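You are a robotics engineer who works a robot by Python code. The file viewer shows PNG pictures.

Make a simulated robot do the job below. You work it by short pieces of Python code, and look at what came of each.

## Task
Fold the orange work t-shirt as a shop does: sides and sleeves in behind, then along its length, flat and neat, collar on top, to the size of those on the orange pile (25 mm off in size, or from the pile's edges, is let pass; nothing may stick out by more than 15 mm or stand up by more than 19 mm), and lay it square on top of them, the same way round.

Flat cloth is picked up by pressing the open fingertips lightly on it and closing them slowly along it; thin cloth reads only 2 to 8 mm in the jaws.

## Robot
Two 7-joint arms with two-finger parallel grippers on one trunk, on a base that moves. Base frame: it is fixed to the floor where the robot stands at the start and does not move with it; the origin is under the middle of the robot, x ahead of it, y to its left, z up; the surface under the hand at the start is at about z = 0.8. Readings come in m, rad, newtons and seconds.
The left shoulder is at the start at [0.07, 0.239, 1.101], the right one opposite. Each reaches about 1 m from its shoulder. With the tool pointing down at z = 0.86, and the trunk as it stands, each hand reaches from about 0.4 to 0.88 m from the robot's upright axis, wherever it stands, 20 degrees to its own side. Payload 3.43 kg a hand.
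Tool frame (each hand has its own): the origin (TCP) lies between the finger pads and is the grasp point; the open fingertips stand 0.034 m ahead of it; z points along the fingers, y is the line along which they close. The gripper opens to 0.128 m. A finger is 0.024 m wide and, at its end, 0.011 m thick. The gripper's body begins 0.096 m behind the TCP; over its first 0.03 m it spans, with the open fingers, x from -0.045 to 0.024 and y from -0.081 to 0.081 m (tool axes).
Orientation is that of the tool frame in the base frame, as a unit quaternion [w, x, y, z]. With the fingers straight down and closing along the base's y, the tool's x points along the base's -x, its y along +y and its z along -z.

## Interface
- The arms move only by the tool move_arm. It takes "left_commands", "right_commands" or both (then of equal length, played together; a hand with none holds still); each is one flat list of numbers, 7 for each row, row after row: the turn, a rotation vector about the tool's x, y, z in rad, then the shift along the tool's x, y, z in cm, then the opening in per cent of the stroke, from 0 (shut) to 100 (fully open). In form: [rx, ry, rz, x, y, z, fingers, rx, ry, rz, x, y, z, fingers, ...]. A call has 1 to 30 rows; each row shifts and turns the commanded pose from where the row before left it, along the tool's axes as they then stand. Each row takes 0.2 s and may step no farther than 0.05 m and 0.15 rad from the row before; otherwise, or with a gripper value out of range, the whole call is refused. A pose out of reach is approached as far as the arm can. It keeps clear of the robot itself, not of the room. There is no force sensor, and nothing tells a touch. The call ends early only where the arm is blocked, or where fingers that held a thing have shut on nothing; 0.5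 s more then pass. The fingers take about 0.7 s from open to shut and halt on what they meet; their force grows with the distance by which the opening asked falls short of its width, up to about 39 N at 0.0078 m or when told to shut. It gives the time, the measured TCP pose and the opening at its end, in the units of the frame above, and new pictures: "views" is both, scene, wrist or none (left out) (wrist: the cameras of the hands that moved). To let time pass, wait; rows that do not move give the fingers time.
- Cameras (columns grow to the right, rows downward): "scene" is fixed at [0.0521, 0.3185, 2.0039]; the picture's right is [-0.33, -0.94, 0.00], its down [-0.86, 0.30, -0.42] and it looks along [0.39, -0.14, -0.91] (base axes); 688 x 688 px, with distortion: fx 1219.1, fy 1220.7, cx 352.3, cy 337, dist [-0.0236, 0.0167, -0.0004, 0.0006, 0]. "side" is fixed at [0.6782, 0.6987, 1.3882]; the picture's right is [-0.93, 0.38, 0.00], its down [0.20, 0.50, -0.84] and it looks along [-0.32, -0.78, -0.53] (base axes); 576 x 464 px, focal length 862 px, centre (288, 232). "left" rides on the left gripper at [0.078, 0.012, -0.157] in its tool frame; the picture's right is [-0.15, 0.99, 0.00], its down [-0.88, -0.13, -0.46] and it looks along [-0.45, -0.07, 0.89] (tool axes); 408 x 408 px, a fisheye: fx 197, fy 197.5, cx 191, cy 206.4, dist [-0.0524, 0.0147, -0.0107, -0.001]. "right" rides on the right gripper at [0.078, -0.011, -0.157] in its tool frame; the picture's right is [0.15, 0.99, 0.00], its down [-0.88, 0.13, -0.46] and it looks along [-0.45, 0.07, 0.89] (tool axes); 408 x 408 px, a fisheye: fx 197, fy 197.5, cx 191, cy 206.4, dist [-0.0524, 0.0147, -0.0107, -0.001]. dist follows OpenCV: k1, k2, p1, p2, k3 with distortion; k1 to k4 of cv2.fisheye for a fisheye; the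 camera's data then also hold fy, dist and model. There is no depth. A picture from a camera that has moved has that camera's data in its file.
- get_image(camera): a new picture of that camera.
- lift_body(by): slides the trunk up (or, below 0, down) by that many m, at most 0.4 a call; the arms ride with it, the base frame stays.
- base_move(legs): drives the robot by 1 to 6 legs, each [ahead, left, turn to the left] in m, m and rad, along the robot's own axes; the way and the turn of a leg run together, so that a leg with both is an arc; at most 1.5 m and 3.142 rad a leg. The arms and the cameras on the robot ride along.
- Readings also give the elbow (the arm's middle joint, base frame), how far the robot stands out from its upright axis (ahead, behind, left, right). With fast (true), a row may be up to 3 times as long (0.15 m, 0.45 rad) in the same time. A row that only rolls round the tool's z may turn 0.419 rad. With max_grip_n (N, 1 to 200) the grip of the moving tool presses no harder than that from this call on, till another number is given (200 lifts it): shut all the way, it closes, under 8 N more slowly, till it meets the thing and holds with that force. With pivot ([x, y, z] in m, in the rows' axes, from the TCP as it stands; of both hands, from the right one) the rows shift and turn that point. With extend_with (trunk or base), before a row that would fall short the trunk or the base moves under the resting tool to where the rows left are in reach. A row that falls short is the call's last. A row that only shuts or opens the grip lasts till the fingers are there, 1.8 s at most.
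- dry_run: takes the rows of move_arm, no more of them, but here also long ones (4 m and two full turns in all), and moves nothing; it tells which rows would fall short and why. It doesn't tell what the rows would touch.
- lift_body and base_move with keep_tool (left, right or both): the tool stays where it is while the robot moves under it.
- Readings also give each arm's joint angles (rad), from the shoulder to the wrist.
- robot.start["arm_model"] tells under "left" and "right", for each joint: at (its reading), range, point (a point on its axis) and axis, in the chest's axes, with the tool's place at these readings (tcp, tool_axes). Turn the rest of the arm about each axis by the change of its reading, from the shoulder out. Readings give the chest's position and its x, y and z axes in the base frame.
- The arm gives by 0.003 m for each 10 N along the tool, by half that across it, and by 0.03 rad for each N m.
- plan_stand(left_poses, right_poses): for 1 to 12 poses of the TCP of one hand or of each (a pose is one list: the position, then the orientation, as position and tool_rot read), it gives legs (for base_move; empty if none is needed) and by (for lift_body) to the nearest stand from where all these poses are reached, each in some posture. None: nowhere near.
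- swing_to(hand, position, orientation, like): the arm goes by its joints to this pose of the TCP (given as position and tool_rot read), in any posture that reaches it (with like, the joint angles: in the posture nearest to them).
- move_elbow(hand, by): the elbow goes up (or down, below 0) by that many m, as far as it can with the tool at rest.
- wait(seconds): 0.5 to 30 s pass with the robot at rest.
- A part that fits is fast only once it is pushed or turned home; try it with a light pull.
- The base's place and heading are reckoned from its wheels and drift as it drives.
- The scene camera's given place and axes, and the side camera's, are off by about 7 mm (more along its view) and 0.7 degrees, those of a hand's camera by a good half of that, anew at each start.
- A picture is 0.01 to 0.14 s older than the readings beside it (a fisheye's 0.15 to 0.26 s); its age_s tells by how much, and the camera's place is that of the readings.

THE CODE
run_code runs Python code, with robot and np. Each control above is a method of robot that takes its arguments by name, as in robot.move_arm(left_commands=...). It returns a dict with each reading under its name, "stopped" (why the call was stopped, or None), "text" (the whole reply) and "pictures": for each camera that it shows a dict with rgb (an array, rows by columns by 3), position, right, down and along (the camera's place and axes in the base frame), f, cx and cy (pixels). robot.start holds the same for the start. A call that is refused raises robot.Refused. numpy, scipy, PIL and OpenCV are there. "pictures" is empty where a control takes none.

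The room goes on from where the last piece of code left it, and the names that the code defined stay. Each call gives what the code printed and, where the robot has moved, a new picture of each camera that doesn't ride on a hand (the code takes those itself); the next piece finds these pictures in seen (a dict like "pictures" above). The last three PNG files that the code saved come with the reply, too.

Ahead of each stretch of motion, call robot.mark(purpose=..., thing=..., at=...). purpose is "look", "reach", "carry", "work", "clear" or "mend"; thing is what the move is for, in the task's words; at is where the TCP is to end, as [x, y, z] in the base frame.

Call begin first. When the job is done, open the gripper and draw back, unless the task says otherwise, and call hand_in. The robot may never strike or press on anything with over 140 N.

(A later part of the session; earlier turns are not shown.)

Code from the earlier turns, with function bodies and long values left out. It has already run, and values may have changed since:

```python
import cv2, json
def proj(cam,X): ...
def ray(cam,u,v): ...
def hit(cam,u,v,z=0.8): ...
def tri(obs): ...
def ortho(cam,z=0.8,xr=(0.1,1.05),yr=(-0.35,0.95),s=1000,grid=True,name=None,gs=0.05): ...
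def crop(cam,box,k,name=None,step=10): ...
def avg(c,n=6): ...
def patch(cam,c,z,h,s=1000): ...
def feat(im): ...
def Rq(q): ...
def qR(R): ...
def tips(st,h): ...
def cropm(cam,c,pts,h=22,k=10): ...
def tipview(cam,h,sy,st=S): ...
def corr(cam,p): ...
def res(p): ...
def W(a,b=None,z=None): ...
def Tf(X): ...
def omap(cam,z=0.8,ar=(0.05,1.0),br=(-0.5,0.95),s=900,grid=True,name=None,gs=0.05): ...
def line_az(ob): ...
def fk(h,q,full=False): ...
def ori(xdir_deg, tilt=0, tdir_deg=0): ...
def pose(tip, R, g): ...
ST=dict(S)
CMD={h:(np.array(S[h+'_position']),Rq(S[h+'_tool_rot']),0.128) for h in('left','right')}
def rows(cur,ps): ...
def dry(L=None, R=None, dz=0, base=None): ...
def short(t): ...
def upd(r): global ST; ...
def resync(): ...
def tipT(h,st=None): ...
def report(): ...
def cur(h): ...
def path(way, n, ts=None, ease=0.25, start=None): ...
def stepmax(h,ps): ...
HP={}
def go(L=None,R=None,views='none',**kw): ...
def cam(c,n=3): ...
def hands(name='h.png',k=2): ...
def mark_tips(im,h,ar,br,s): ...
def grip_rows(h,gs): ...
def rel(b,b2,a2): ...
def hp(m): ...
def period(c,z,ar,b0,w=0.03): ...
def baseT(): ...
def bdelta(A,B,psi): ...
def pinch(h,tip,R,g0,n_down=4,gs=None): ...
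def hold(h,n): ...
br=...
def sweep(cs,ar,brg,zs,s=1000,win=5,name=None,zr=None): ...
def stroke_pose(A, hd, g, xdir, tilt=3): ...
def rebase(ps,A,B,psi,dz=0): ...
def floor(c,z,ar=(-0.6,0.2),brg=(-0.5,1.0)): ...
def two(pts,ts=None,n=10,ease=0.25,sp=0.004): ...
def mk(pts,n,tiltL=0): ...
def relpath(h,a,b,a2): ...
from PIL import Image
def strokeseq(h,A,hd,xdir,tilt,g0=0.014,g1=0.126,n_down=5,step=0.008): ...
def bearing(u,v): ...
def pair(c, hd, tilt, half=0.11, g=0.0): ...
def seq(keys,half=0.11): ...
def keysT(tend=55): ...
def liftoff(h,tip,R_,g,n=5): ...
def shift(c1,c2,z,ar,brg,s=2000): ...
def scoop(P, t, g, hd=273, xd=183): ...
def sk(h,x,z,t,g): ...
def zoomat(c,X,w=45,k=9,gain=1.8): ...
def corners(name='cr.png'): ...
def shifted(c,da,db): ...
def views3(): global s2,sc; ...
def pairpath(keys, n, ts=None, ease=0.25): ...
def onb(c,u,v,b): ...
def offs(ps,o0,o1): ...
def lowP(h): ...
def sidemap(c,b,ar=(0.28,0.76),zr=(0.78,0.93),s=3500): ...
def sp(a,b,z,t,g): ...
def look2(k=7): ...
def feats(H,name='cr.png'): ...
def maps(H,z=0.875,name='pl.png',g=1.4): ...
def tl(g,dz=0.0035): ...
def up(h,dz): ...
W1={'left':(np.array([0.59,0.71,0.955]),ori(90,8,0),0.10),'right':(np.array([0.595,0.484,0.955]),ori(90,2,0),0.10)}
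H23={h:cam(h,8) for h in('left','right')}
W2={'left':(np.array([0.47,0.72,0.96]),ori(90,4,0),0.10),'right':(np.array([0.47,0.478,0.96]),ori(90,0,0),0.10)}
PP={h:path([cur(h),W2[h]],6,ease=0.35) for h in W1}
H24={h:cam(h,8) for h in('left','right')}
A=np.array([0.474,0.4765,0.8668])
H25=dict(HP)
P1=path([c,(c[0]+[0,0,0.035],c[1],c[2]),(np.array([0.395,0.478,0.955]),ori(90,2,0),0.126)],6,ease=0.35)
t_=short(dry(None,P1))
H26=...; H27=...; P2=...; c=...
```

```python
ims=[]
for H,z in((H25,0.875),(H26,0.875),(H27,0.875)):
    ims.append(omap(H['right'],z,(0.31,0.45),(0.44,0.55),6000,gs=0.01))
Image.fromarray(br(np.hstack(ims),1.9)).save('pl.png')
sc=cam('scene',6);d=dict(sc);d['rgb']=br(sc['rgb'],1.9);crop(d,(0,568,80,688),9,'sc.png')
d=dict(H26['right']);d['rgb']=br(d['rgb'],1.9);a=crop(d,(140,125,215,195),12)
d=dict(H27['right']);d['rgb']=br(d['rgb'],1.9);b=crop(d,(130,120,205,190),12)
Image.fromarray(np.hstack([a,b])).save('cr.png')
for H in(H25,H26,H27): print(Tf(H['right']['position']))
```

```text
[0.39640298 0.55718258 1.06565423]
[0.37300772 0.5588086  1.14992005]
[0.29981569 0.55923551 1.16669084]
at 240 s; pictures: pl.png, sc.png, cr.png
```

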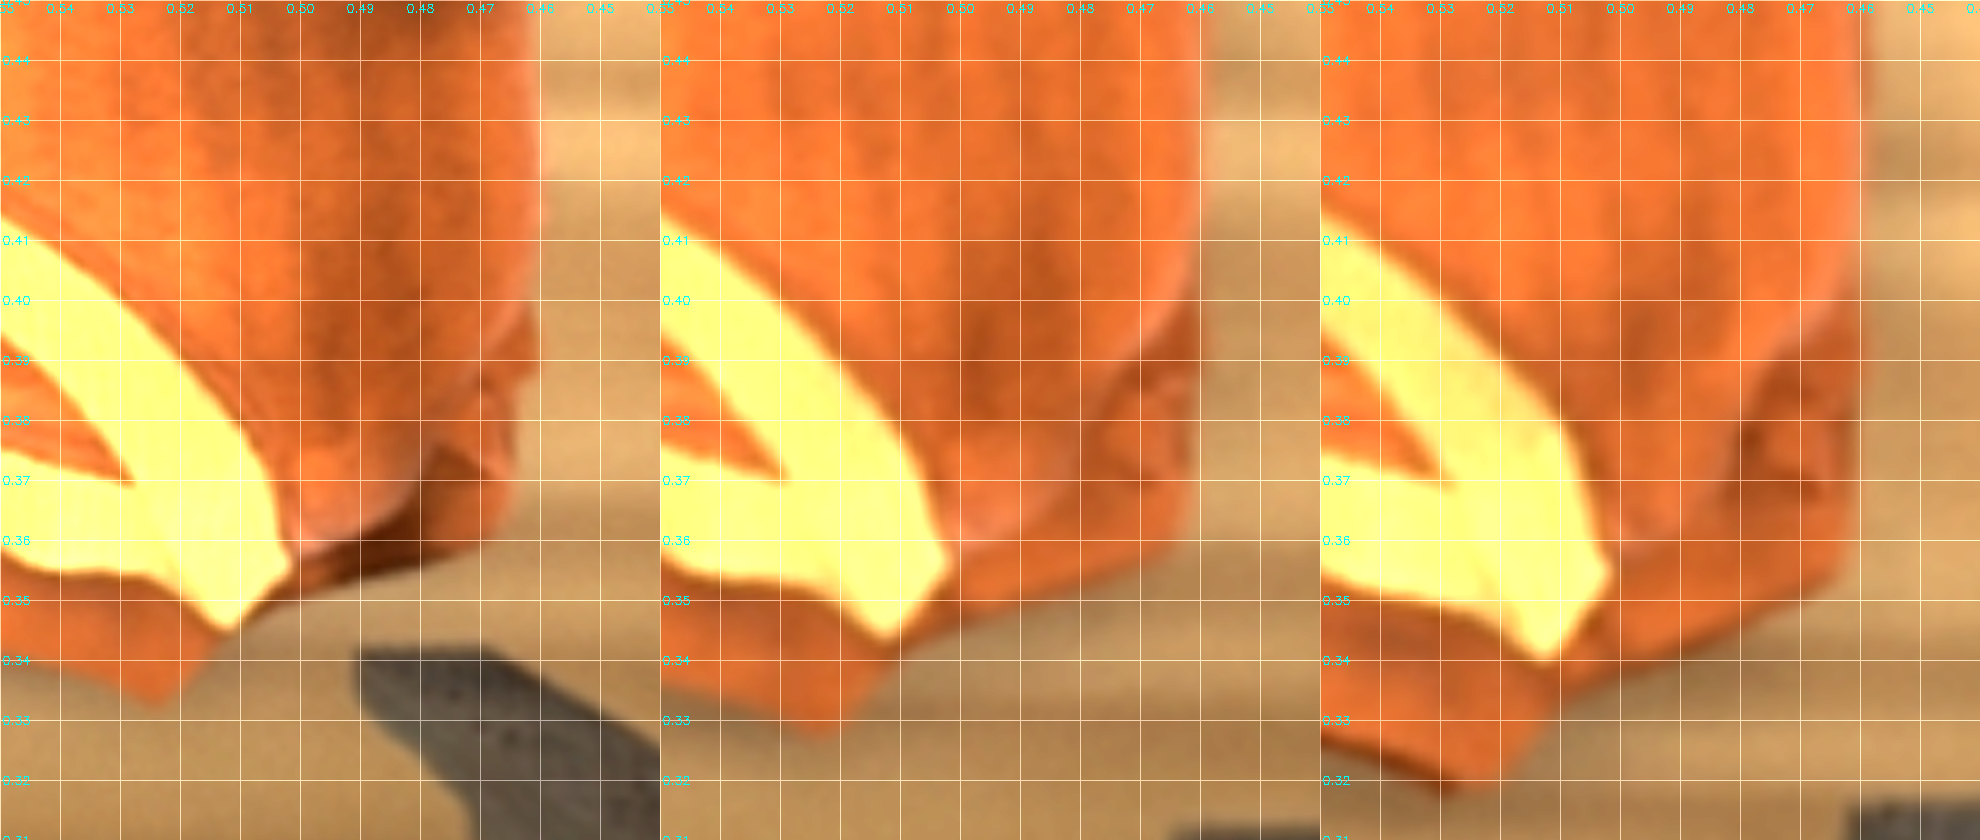

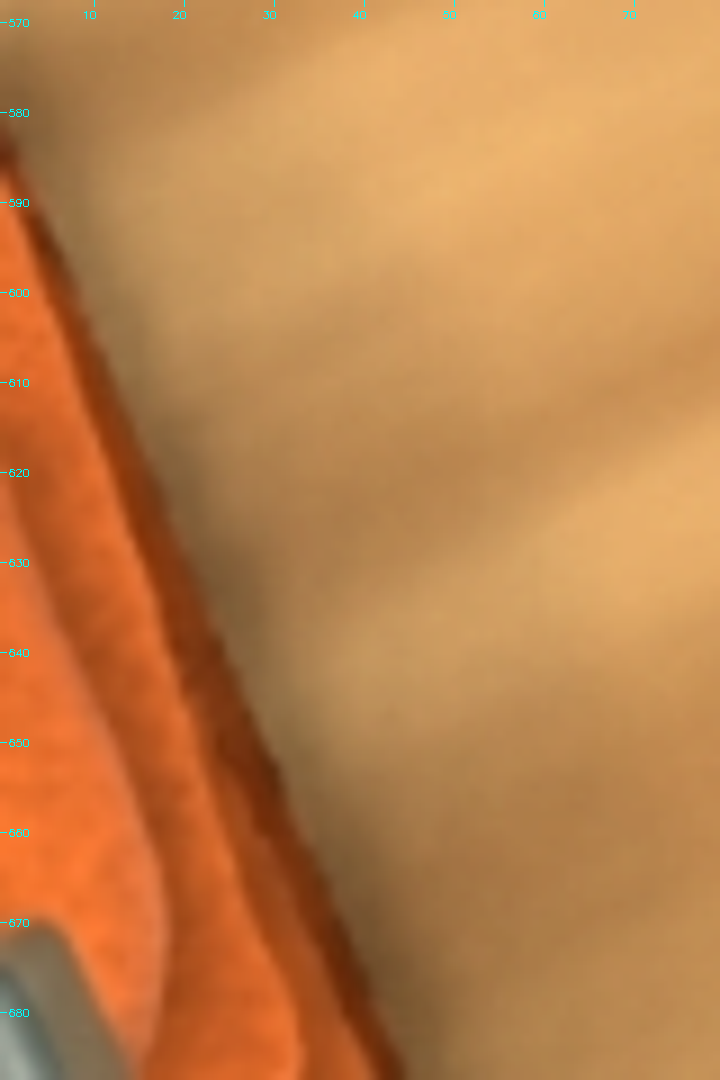

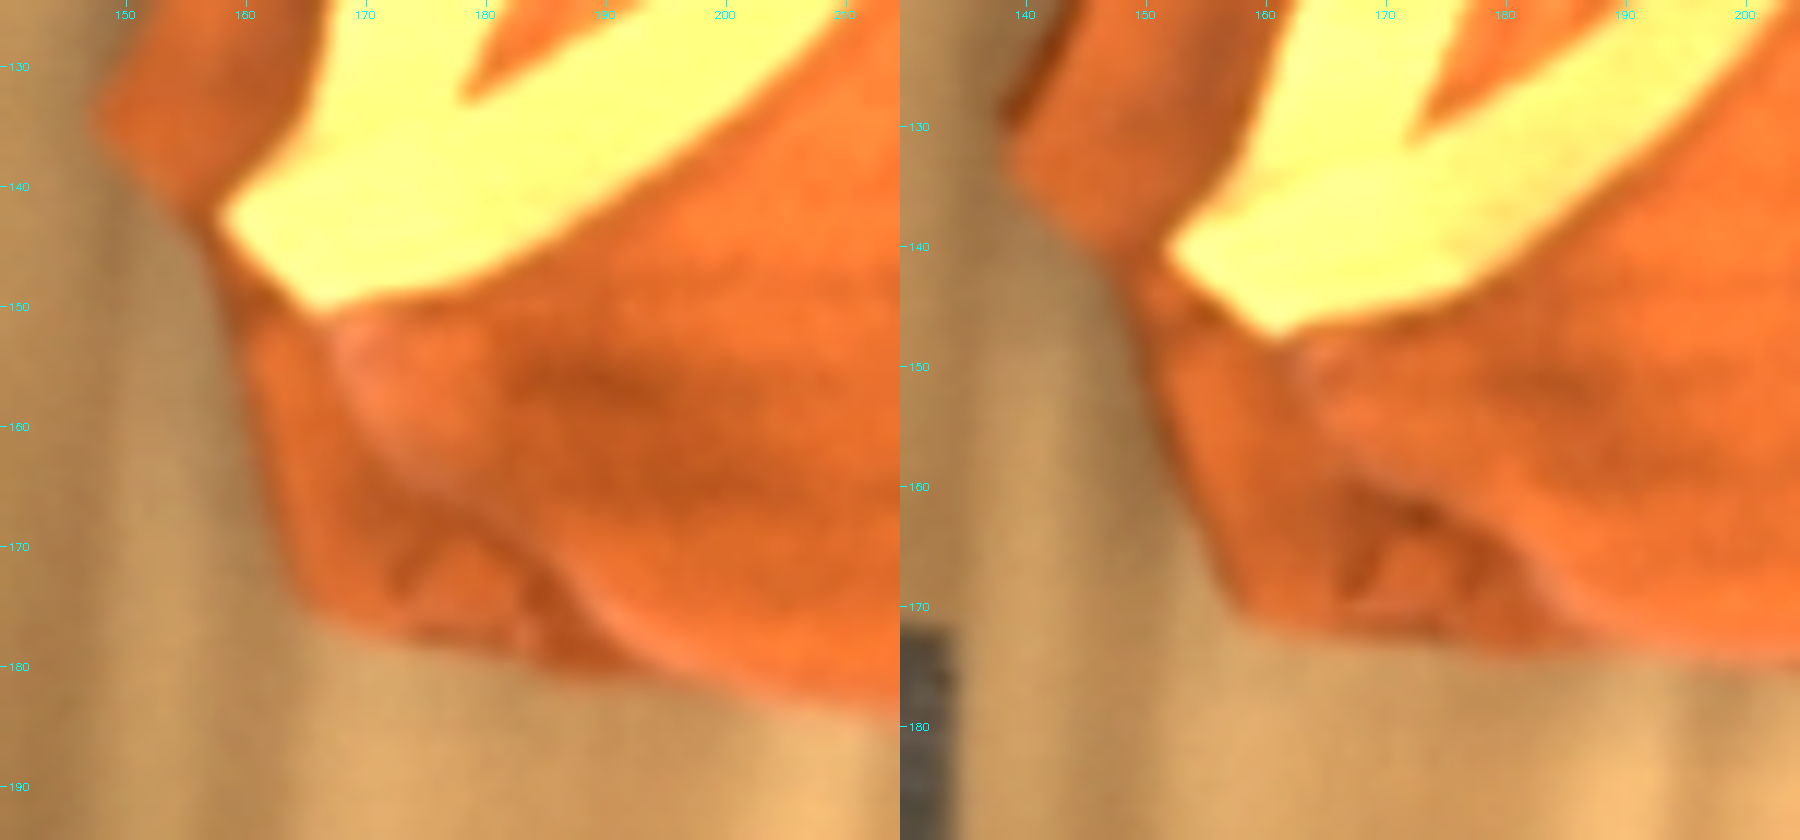

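```python
A=np.array([0.4167,0.5232,0.8672])
P1=path([cur('right'),stroke_pose(A+[-0.006,-0.004,0.045],237,0.03,140,3),stroke_pose(A,237,0.014,147,tl(0.014,0.003))],10,ts=[0,0.68,1],ease=0.35)
P2=[pose(*stroke_pose(A,237,g,147,tl(g,0.003))) for g in list(np.arange(0.019,0.0595,0.005))]
t_=short(dry(None,P1+P2));print(t_,stepmax('right',P1))
if 'every row' in t_:
    robot.mark(purpose='work',thing='orange work t-shirt right shoulder',at=[float(x) for x in P2[-1][0]])
    r=go(None,P1)
    ez=(Tf(np.array(ST['right_position']))-Tf(CMD['right'][0]))[2];print(ez)
    if 0.0003<ez<0.0045: r=go(None,P2)
for h in('left','right'): HP[h]=cam(h,8)
H28=dict(HP)
Image.fromarray(br(np.hstack([cv2.resize(HP[h]['rgb'],None,fx=2.3,fy=2.3,interpolation=cv2.INTER_CUBIC) for h in('left','right')]),1.3)).save('h.png')
Image.fromarray(br(np.hstack([omap(H['right'],0.875,(0.31,0.45),(0.43,0.56),6000,gs=0.01) for H in(H27,H28)]),1.9)).save('pl.png')
```

```text
every row is in reach (np.float64(0.192), np.float64(1.88))
Traceback (most recent call last):
  File "code119", line 7, in <module>
    r=go(None,P1)
  File "code15", line 26, in go
    r=upd(robot.move_arm(**k,**({} if views=='none' else {'views':views}),**kw))
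          ~~~~~~~~~~~~~~^^^^^^^^^^^^^^^^^^^^^^^^^^^^^^^^^^^^^^^^^^^^^^^^^^^^^^^
Refused: row 4 steps farther than a row can; nothing moved
at 240 s; pictures: scene, side
```

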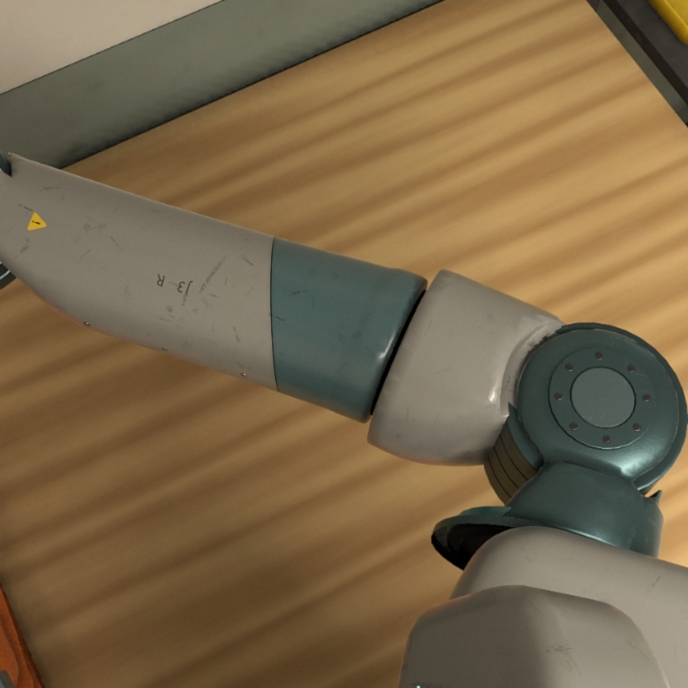

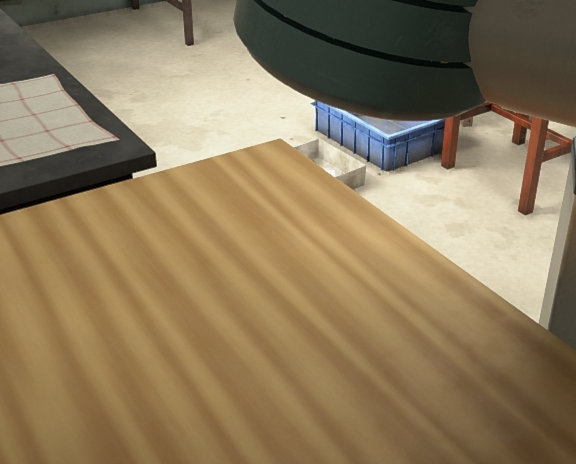

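```python
P1=path([cur('right'),stroke_pose(A+[-0.006,-0.004,0.04],237,0.025,143,4),stroke_pose(A,237,0.014,147,tl(0.014,0.003))],14,ts=[0,0.72,1],ease=0.25)
t_=short(dry(None,P1+P2));sm=stepmax('right',P1);print(t_,sm)
if 'every row' in t_ and sm[0]<0.149:
    robot.mark(purpose='work',thing='orange work t-shirt right shoulder',at=[float(x) for x in P2[-1][0]])
    r=go(None,P1)
    ez=(Tf(np.array(ST['right_position']))-Tf(CMD['right'][0]))[2];print(ez)
    if 0.0003<ez<0.0045: r=go(None,P2)
    for h in('left','right'): HP[h]=cam(h,8)
    H28=dict(HP)
    Image.fromarray(br(np.hstack([cv2.resize(HP[h]['rgb'],None,fx=2.3,fy=2.3,interpolation=cv2.INTER_CUBIC) for h in('left','right')]),1.3)).save('h.png')
    Image.fromarray(br(np.hstack([omap(H['right'],0.875,(0.31,0.45),(0.43,0.56),6000,gs=0.01) for H in(H27,H28)]),1.9)).save('pl.png')
```

```text
every row is in reach (np.float64(0.123), np.float64(1.28))
t 243.1 stopped None base [0.0126, 0.166, 0.931] chest [0.0151, 0.1729, 1.2999]
left tip [0.4622 0.7212 0.9606] err mm [-0.7  0.6  0.3] rot [0. 0. 0.] w 0.0995 q [ 1.29  0.42 -1.28  1.46  1.27 -1.63 -1.36] elb [0.11 0.76 1.2 ]
right tip [0.4072 0.5135 0.8692] err mm [-2.9  0.7  0.7] rot [-0.001 -0.005  0.001] w 0.0122 q [ 1.44  0.26 -1.84  1.76 -1.66  1.33 -0.28] elb [0.61 0.27 1.24]
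0.0006796497666331502
t 245.4 stopped None base [0.0126, 0.166, 0.931] chest [0.0155, 0.1733, 1.2999]
left tip [0.4626 0.7212 0.9603] err mm [-0.4  0.8  0. ] rot [-0.002 -0.001 -0.   ] w 0.0995 q [ 1.29  0.41 -1.28  1.46  1.27 -1.63 -1.36] elb [0.11 0.76 1.2 ]
right tip [0.396  0.4953 0.8697] err mm [-1.8  1.4  0.7] rot [ 0.    -0.005  0.001] w 0.0588 q [ 1.44  0.28 -1.86  1.88 -1.75  1.32 -0.17] elb [0.62 0.26 1.24]
at 247 s; pictures: scene, side, h.png, pl.png
```

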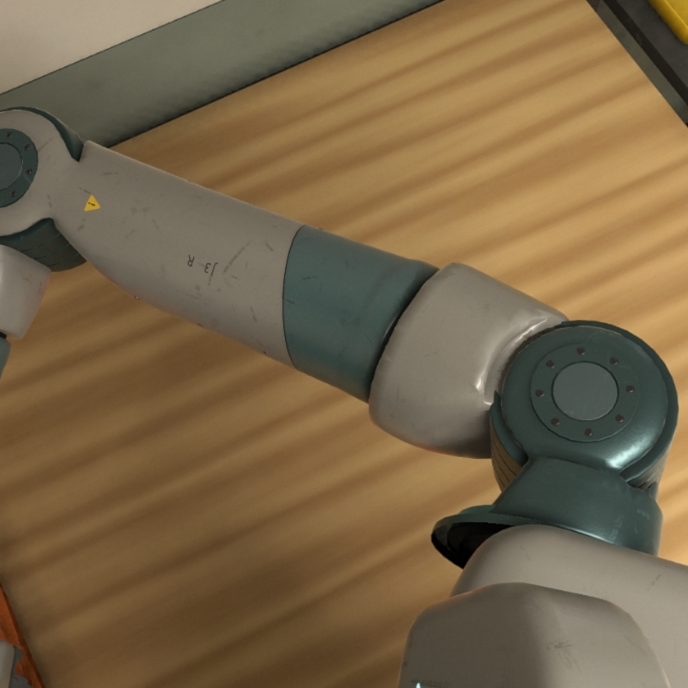

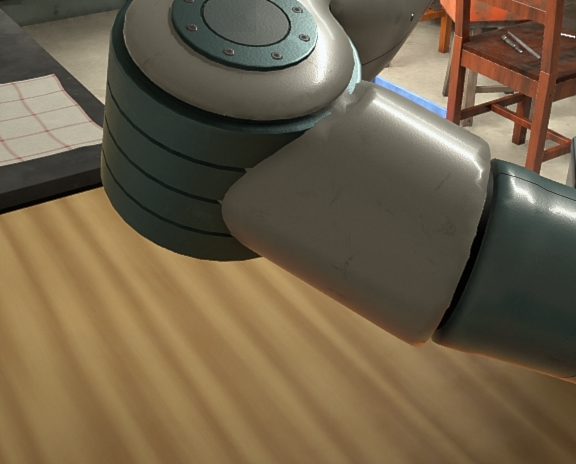

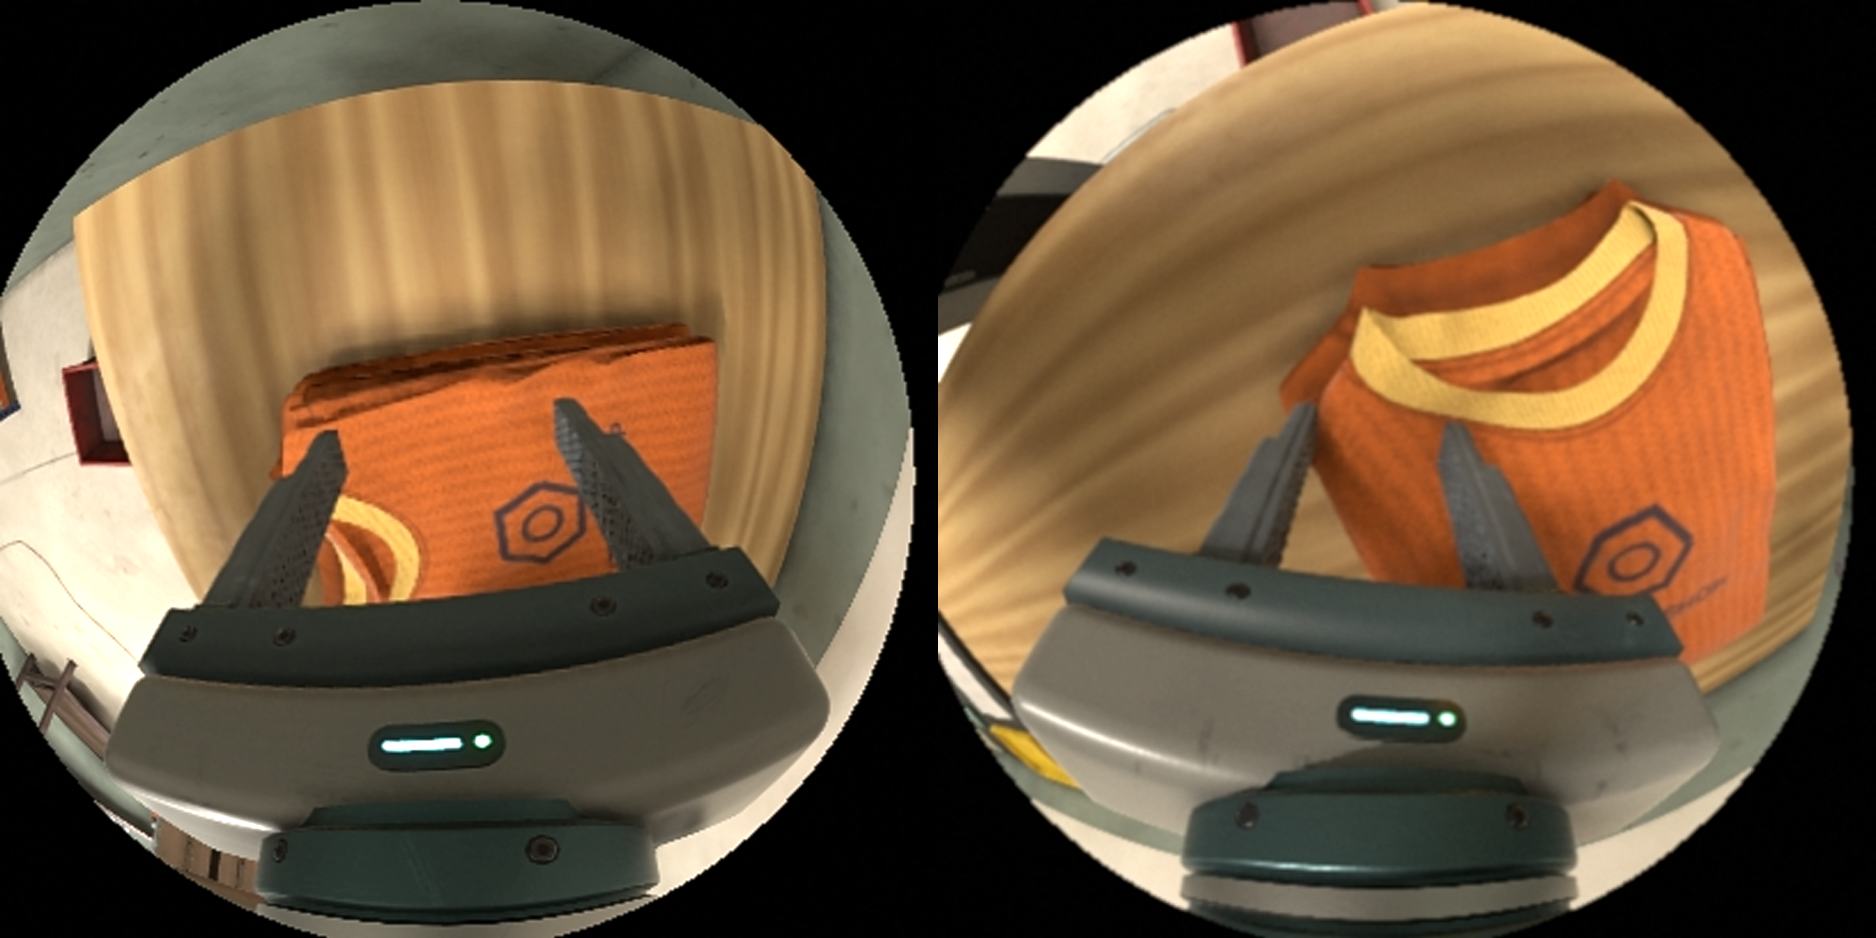

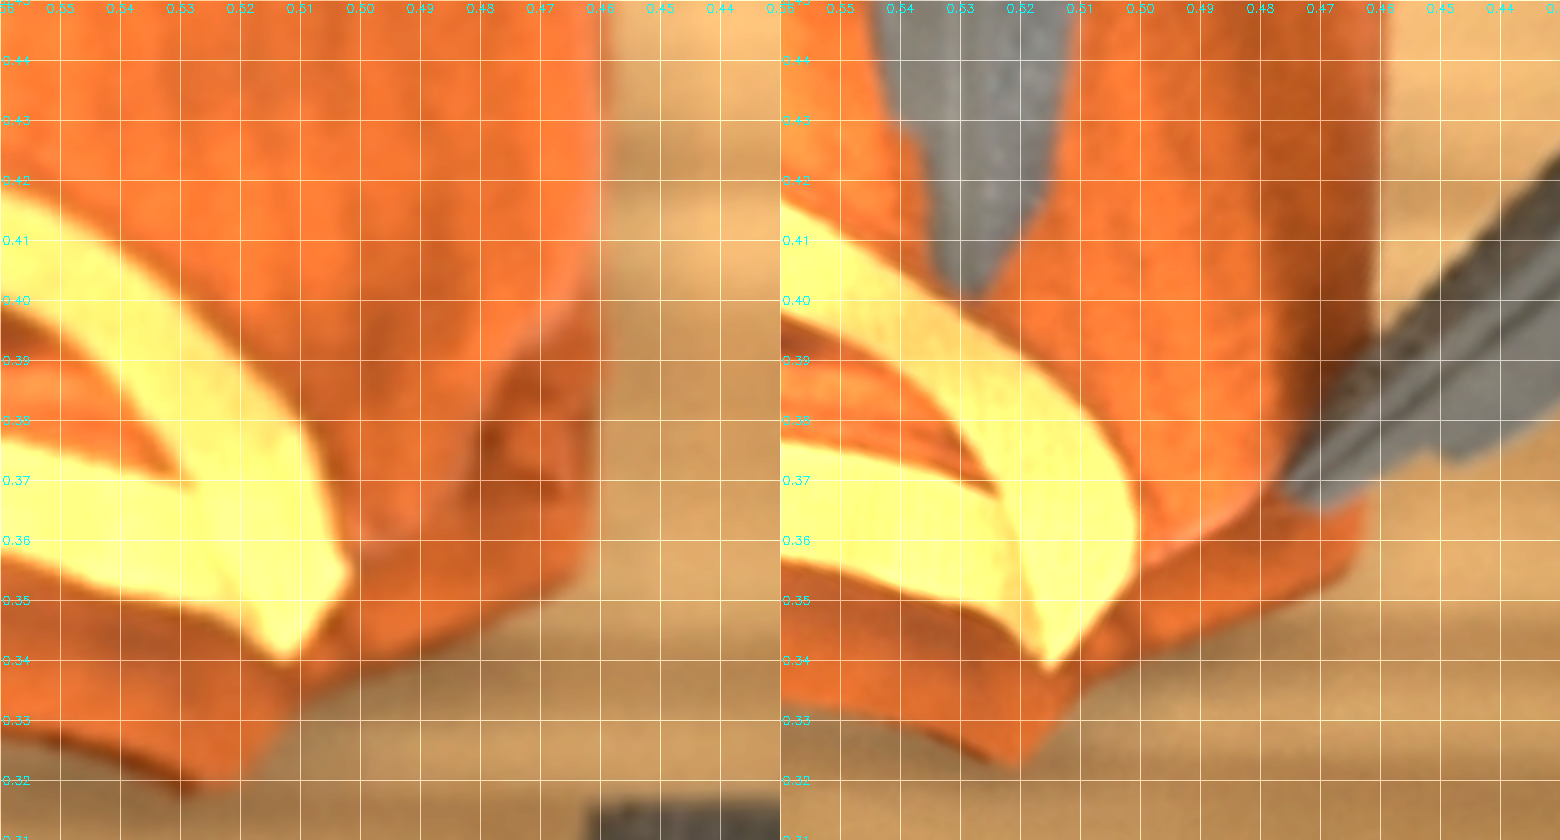

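```python
report()
c=cur('right')
P1=path([c,(c[0]+[0,0,0.03],c[1],c[2]),(np.array([0.398,0.485,0.945]),ori(147,0,0),0.10)],6,ease=0.35)
t_=short(dry(None,P1));sm=stepmax('right',P1);print(t_,sm)
if 'every row' in t_ and sm[0]<0.149:
    robot.mark(purpose='clear',thing='orange work t-shirt',at=[float(x) for x in P1[-1][0]])
    r=go(None,P1)
    H29={h:cam(h,8) for h in('left','right')}
    Image.fromarray(br(np.hstack([cv2.resize(H29[h]['rgb'],None,fx=2.3,fy=2.3,interpolation=cv2.INTER_CUBIC) for h in('left','right')]),1.3)).save('h.png')
    Image.fromarray(br(np.hstack([omap(H['right'],0.875,(0.31,0.45),(0.43,0.56),6000,gs=0.01) for H in(H27,H29)]),1.9)).save('pl.png')
    print(Tf(H29['right']['position']))
```

```text
t 245.4 stopped None base [0.0126, 0.166, 0.931] chest [0.0155, 0.1733, 1.2999]
left tip [0.4626 0.7212 0.9603] err mm [-0.4  0.8  0. ] rot [-0.002 -0.001 -0.   ] w 0.0995 q [ 1.29  0.41 -1.28  1.46  1.27 -1.63 -1.36] elb [0.11 0.76 1.2 ]
right tip [0.396  0.4953 0.8697] err mm [-1.8  1.4  0.7] rot [ 0.    -0.005  0.001] w 0.0588 q [ 1.44  0.28 -1.86  1.88 -1.75  1.32 -0.17] elb [0.62 0.26 1.24]
every row is in reach (np.float64(0.02), np.float64(1.78))
t 251.5 stopped None base [0.0126, 0.166, 0.931] chest [0.0155, 0.1732, 1.2998]
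left tip [0.4625 0.7213 0.9603] err mm [-0.4  0.8  0. ] rot [0. 0. 0.] w 0.0995 q [ 1.29  0.42 -1.28  1.46  1.27 -1.63 -1.36] elb [0.11 0.76 1.2 ]
right tip [0.396  0.4859 0.9451] err mm [-2.   1.   0.1] rot [-0.002  0.001 -0.001] w 0.0999 q [ 1.56  0.32 -1.8   2.02 -1.68  1.37 -0.09] elb [0.63 0.25 1.29]
[0.32326341 0.51914548 1.14094747]
at 251 s; pictures: scene, side, h.png, pl.png
```

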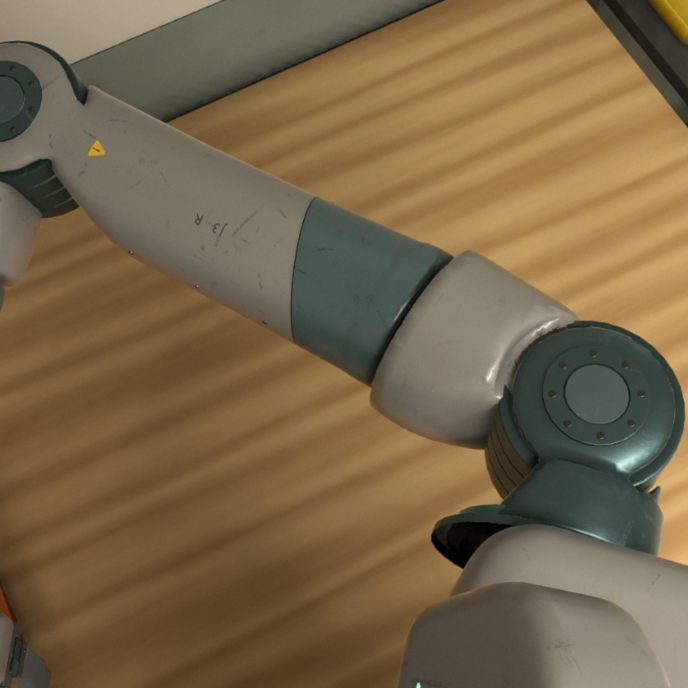

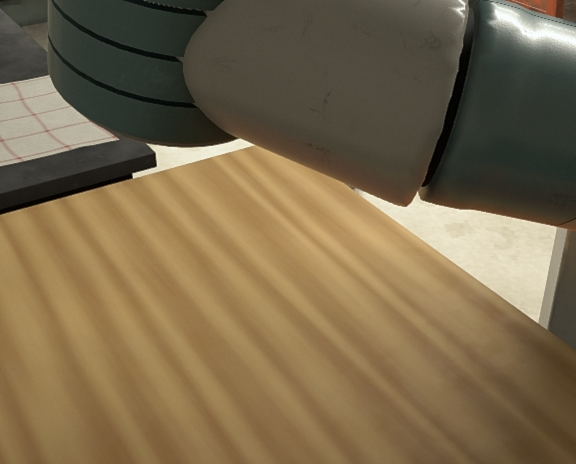

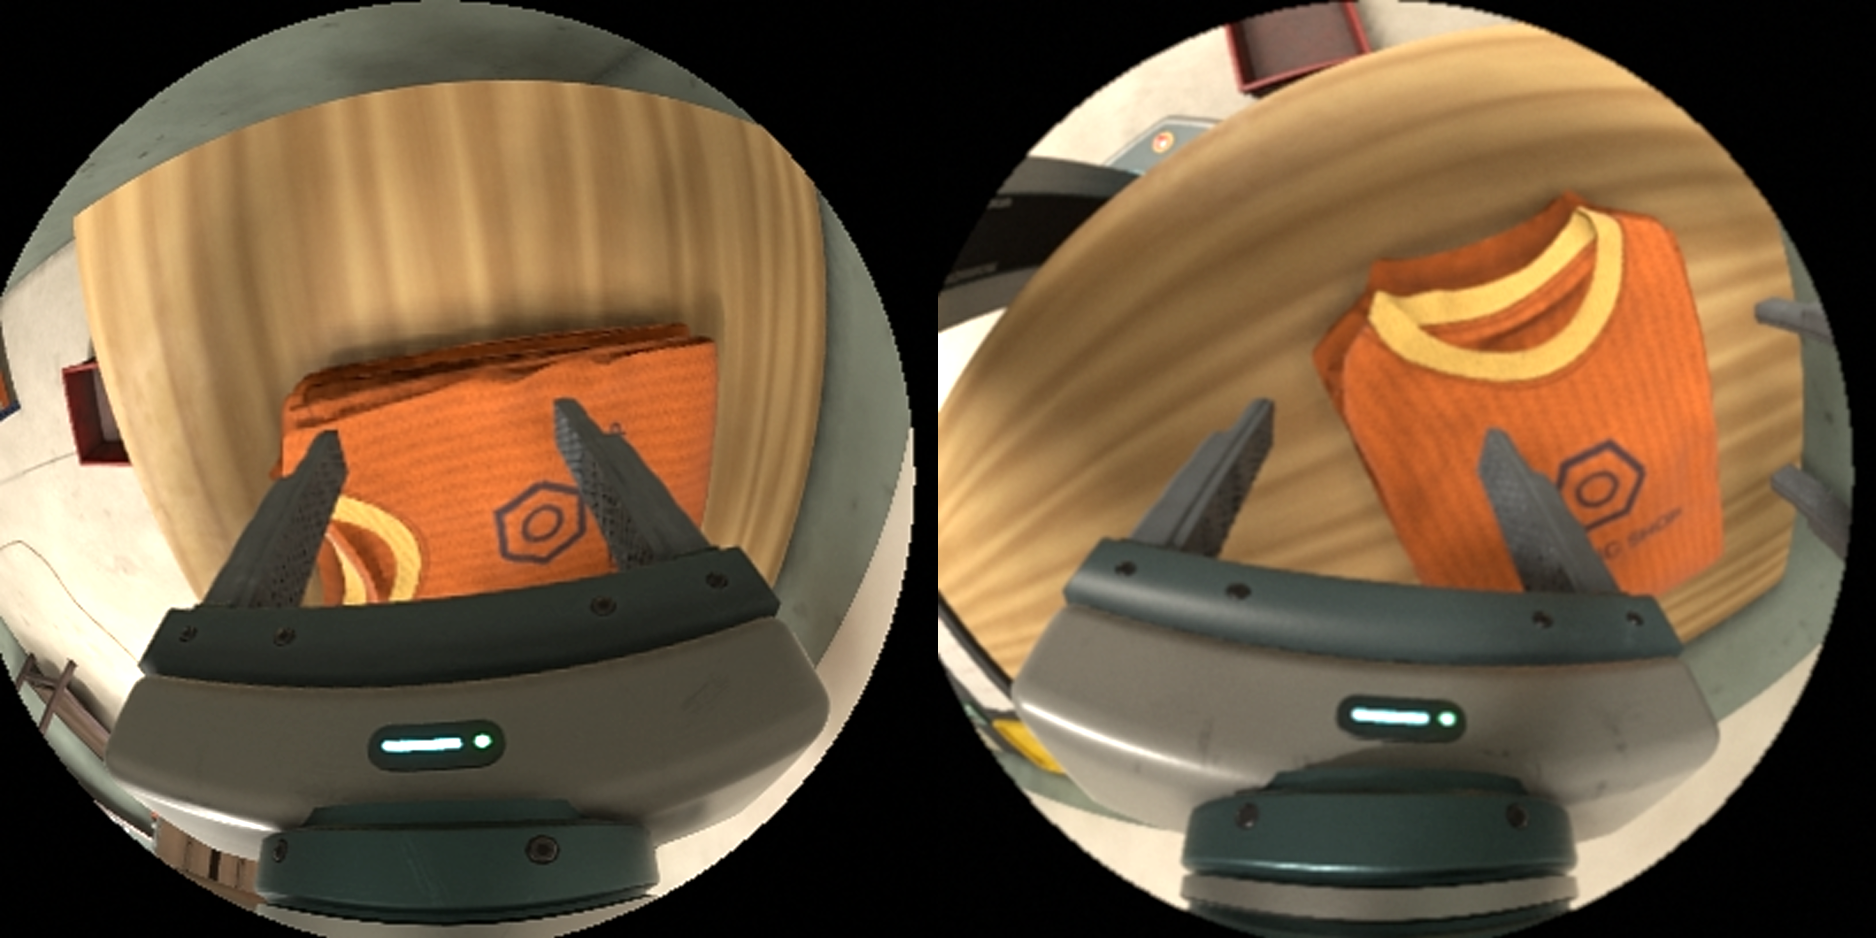

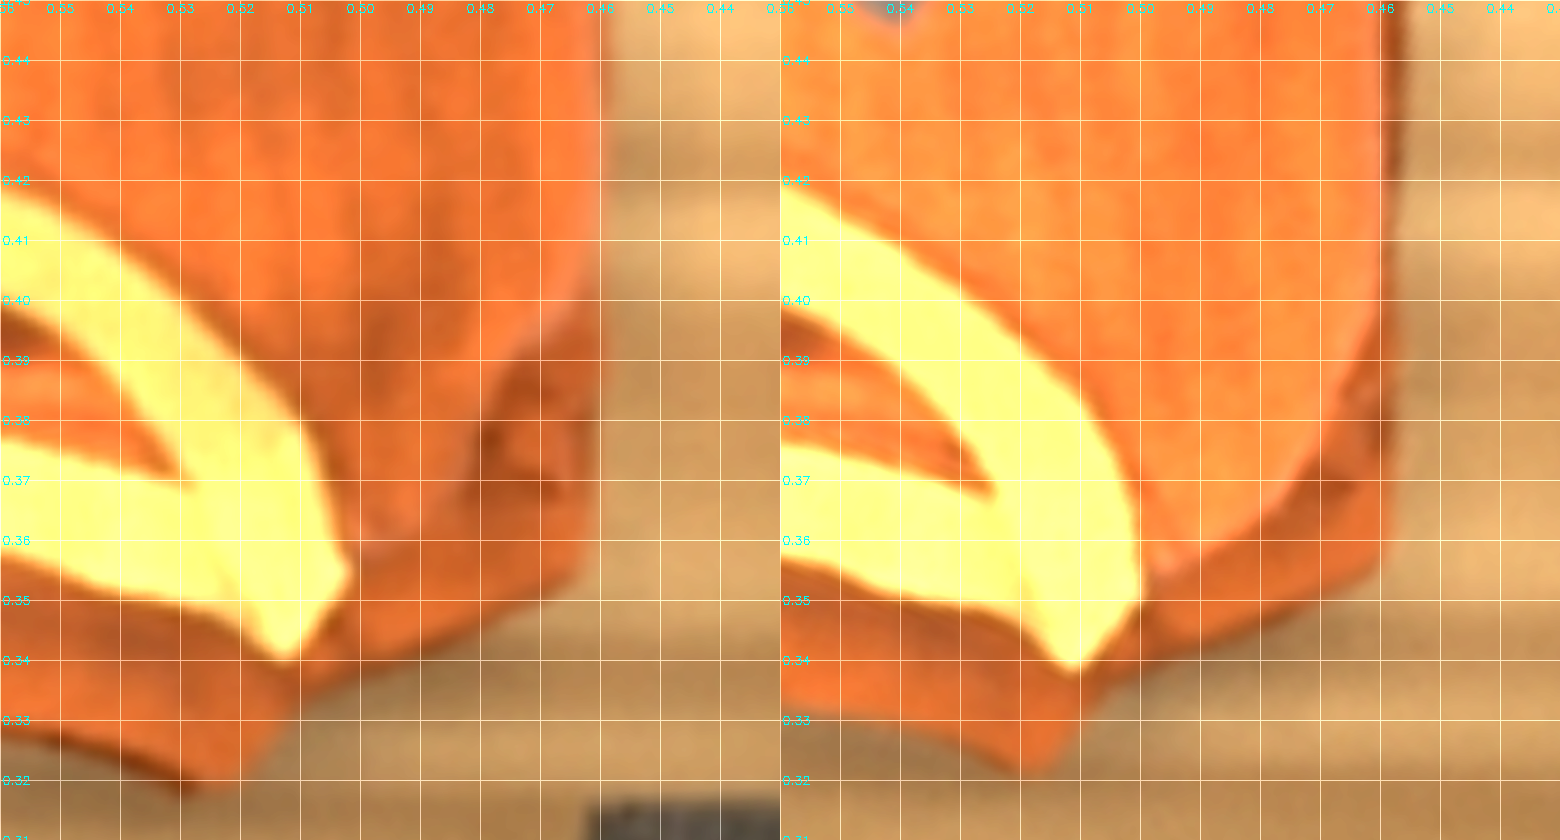

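```python
WF={'left':(np.array([0.34,0.74,1.06]),ori(90,10,0),0.126),'right':(np.array([0.42,0.29,1.04]),ori(115,0,0),0.126)}
PP={'left':path([cur('left'),WF['left']],11,ease=0.35),
    'right':path([cur('right'),(np.array([0.402,0.44,0.995]),ori(138,0,0),0.12),WF['right']],11,ease=0.35)}
t_=short(dry(PP['left'],PP['right']));s1,s2_=stepmax('left',PP['left']),stepmax('right',PP['right']);print(t_,s1,s2_)
if 'every row' in t_ and max(s1[0],s2_[0])<0.149 and max(s1[1],s2_[1])<4.9:
    robot.mark(purpose='clear',thing='orange work t-shirt',at=[float(x) for x in PP['right'][-1][0]])
    r=go(PP['left'],PP['right'])
    H30={h:cam(h,10) for h in('left','right')}
    Image.fromarray(br(np.hstack([cv2.resize(H30[h]['rgb'],None,fx=2.3,fy=2.3,interpolation=cv2.INTER_CUBIC) for h in('left','right')]),1.3)).save('h.png')
    maps(H30,0.876)
    Z,Q=sweep([H29['left'],H29['right'],H30['right'],H30['left']],(0.30,0.72),(0.43,0.76),np.arange(0.85,0.925,0.002),name='sw.png')
```

```text
right hand would fall short: row 10, 11 (row 10: joint 4 at its end; short by 0.007 m and 0.017 rad; the last pose is in reach with the trunk moved by -0.1 m) (np.float64(0.013), np.float64(2.04)) (np.float64(0.072), np.float64(2.84))
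at 251 s; pictures: scene, side
```

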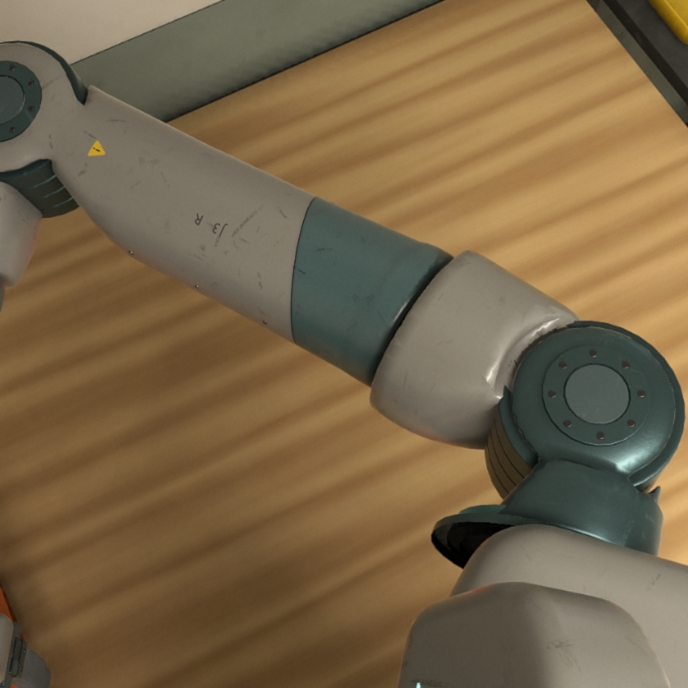

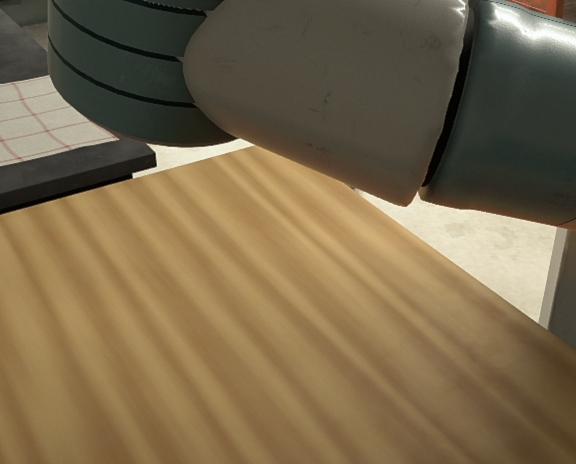

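```python
WF['right']=(np.array([0.47,0.325,1.03]),ori(112,0,0),0.126)
PP={'left':path([cur('left'),WF['left']],11,ease=0.35),
    'right':path([cur('right'),(np.array([0.412,0.445,0.992]),ori(137,0,0),0.12),WF['right']],11,ease=0.35)}
t_=short(dry(PP['left'],PP['right']));s1,s2_=stepmax('left',PP['left']),stepmax('right',PP['right']);print(t_,s1,s2_)
if 'every row' in t_ and max(s1[0],s2_[0])<0.149 and max(s1[1],s2_[1])<4.9:
    robot.mark(purpose='clear',thing='orange work t-shirt',at=[float(x) for x in PP['right'][-1][0]])
    r=go(PP['left'],PP['right'])
    H30={h:cam(h,10) for h in('left','right')}
    Image.fromarray(br(np.hstack([cv2.resize(H30[h]['rgb'],None,fx=2.3,fy=2.3,interpolation=cv2.INTER_CUBIC) for h in('left','right')]),1.3)).save('h.png')
    maps(H30,0.876)
    Z,Q=sweep([H29['left'],H29['right'],H30['right'],H30['left']],(0.30,0.72),(0.43,0.76),np.arange(0.85,0.925,0.002),name='sw.png')
```

```text
every row is in reach (np.float64(0.013), np.float64(2.04)) (np.float64(0.08), np.float64(2.54))
t 255.1 stopped None base [0.0126, 0.166, 0.931] chest [0.0152, 0.1723, 1.2993]
left tip [0.3406 0.739  1.0602] err mm [ 0.5 -0.9  0.2] rot [-0.002 -0.003 -0.001] w 0.1236 q [ 1.32  0.74 -1.14  1.88  1.42 -1.7  -1.26] elb [-0.03  0.81  1.23]
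right tip [0.4676 0.326  1.0303] err mm [-2.6  1.   0.3] rot [-0.002 -0.006  0.003] w 0.1258 q [ 1.72  0.77 -1.74  2.4  -1.56  1.46  0.43] elb [0.68 0.07 1.34]
at 255 s; pictures: scene, side, h.png, pl.png, sw.png
```

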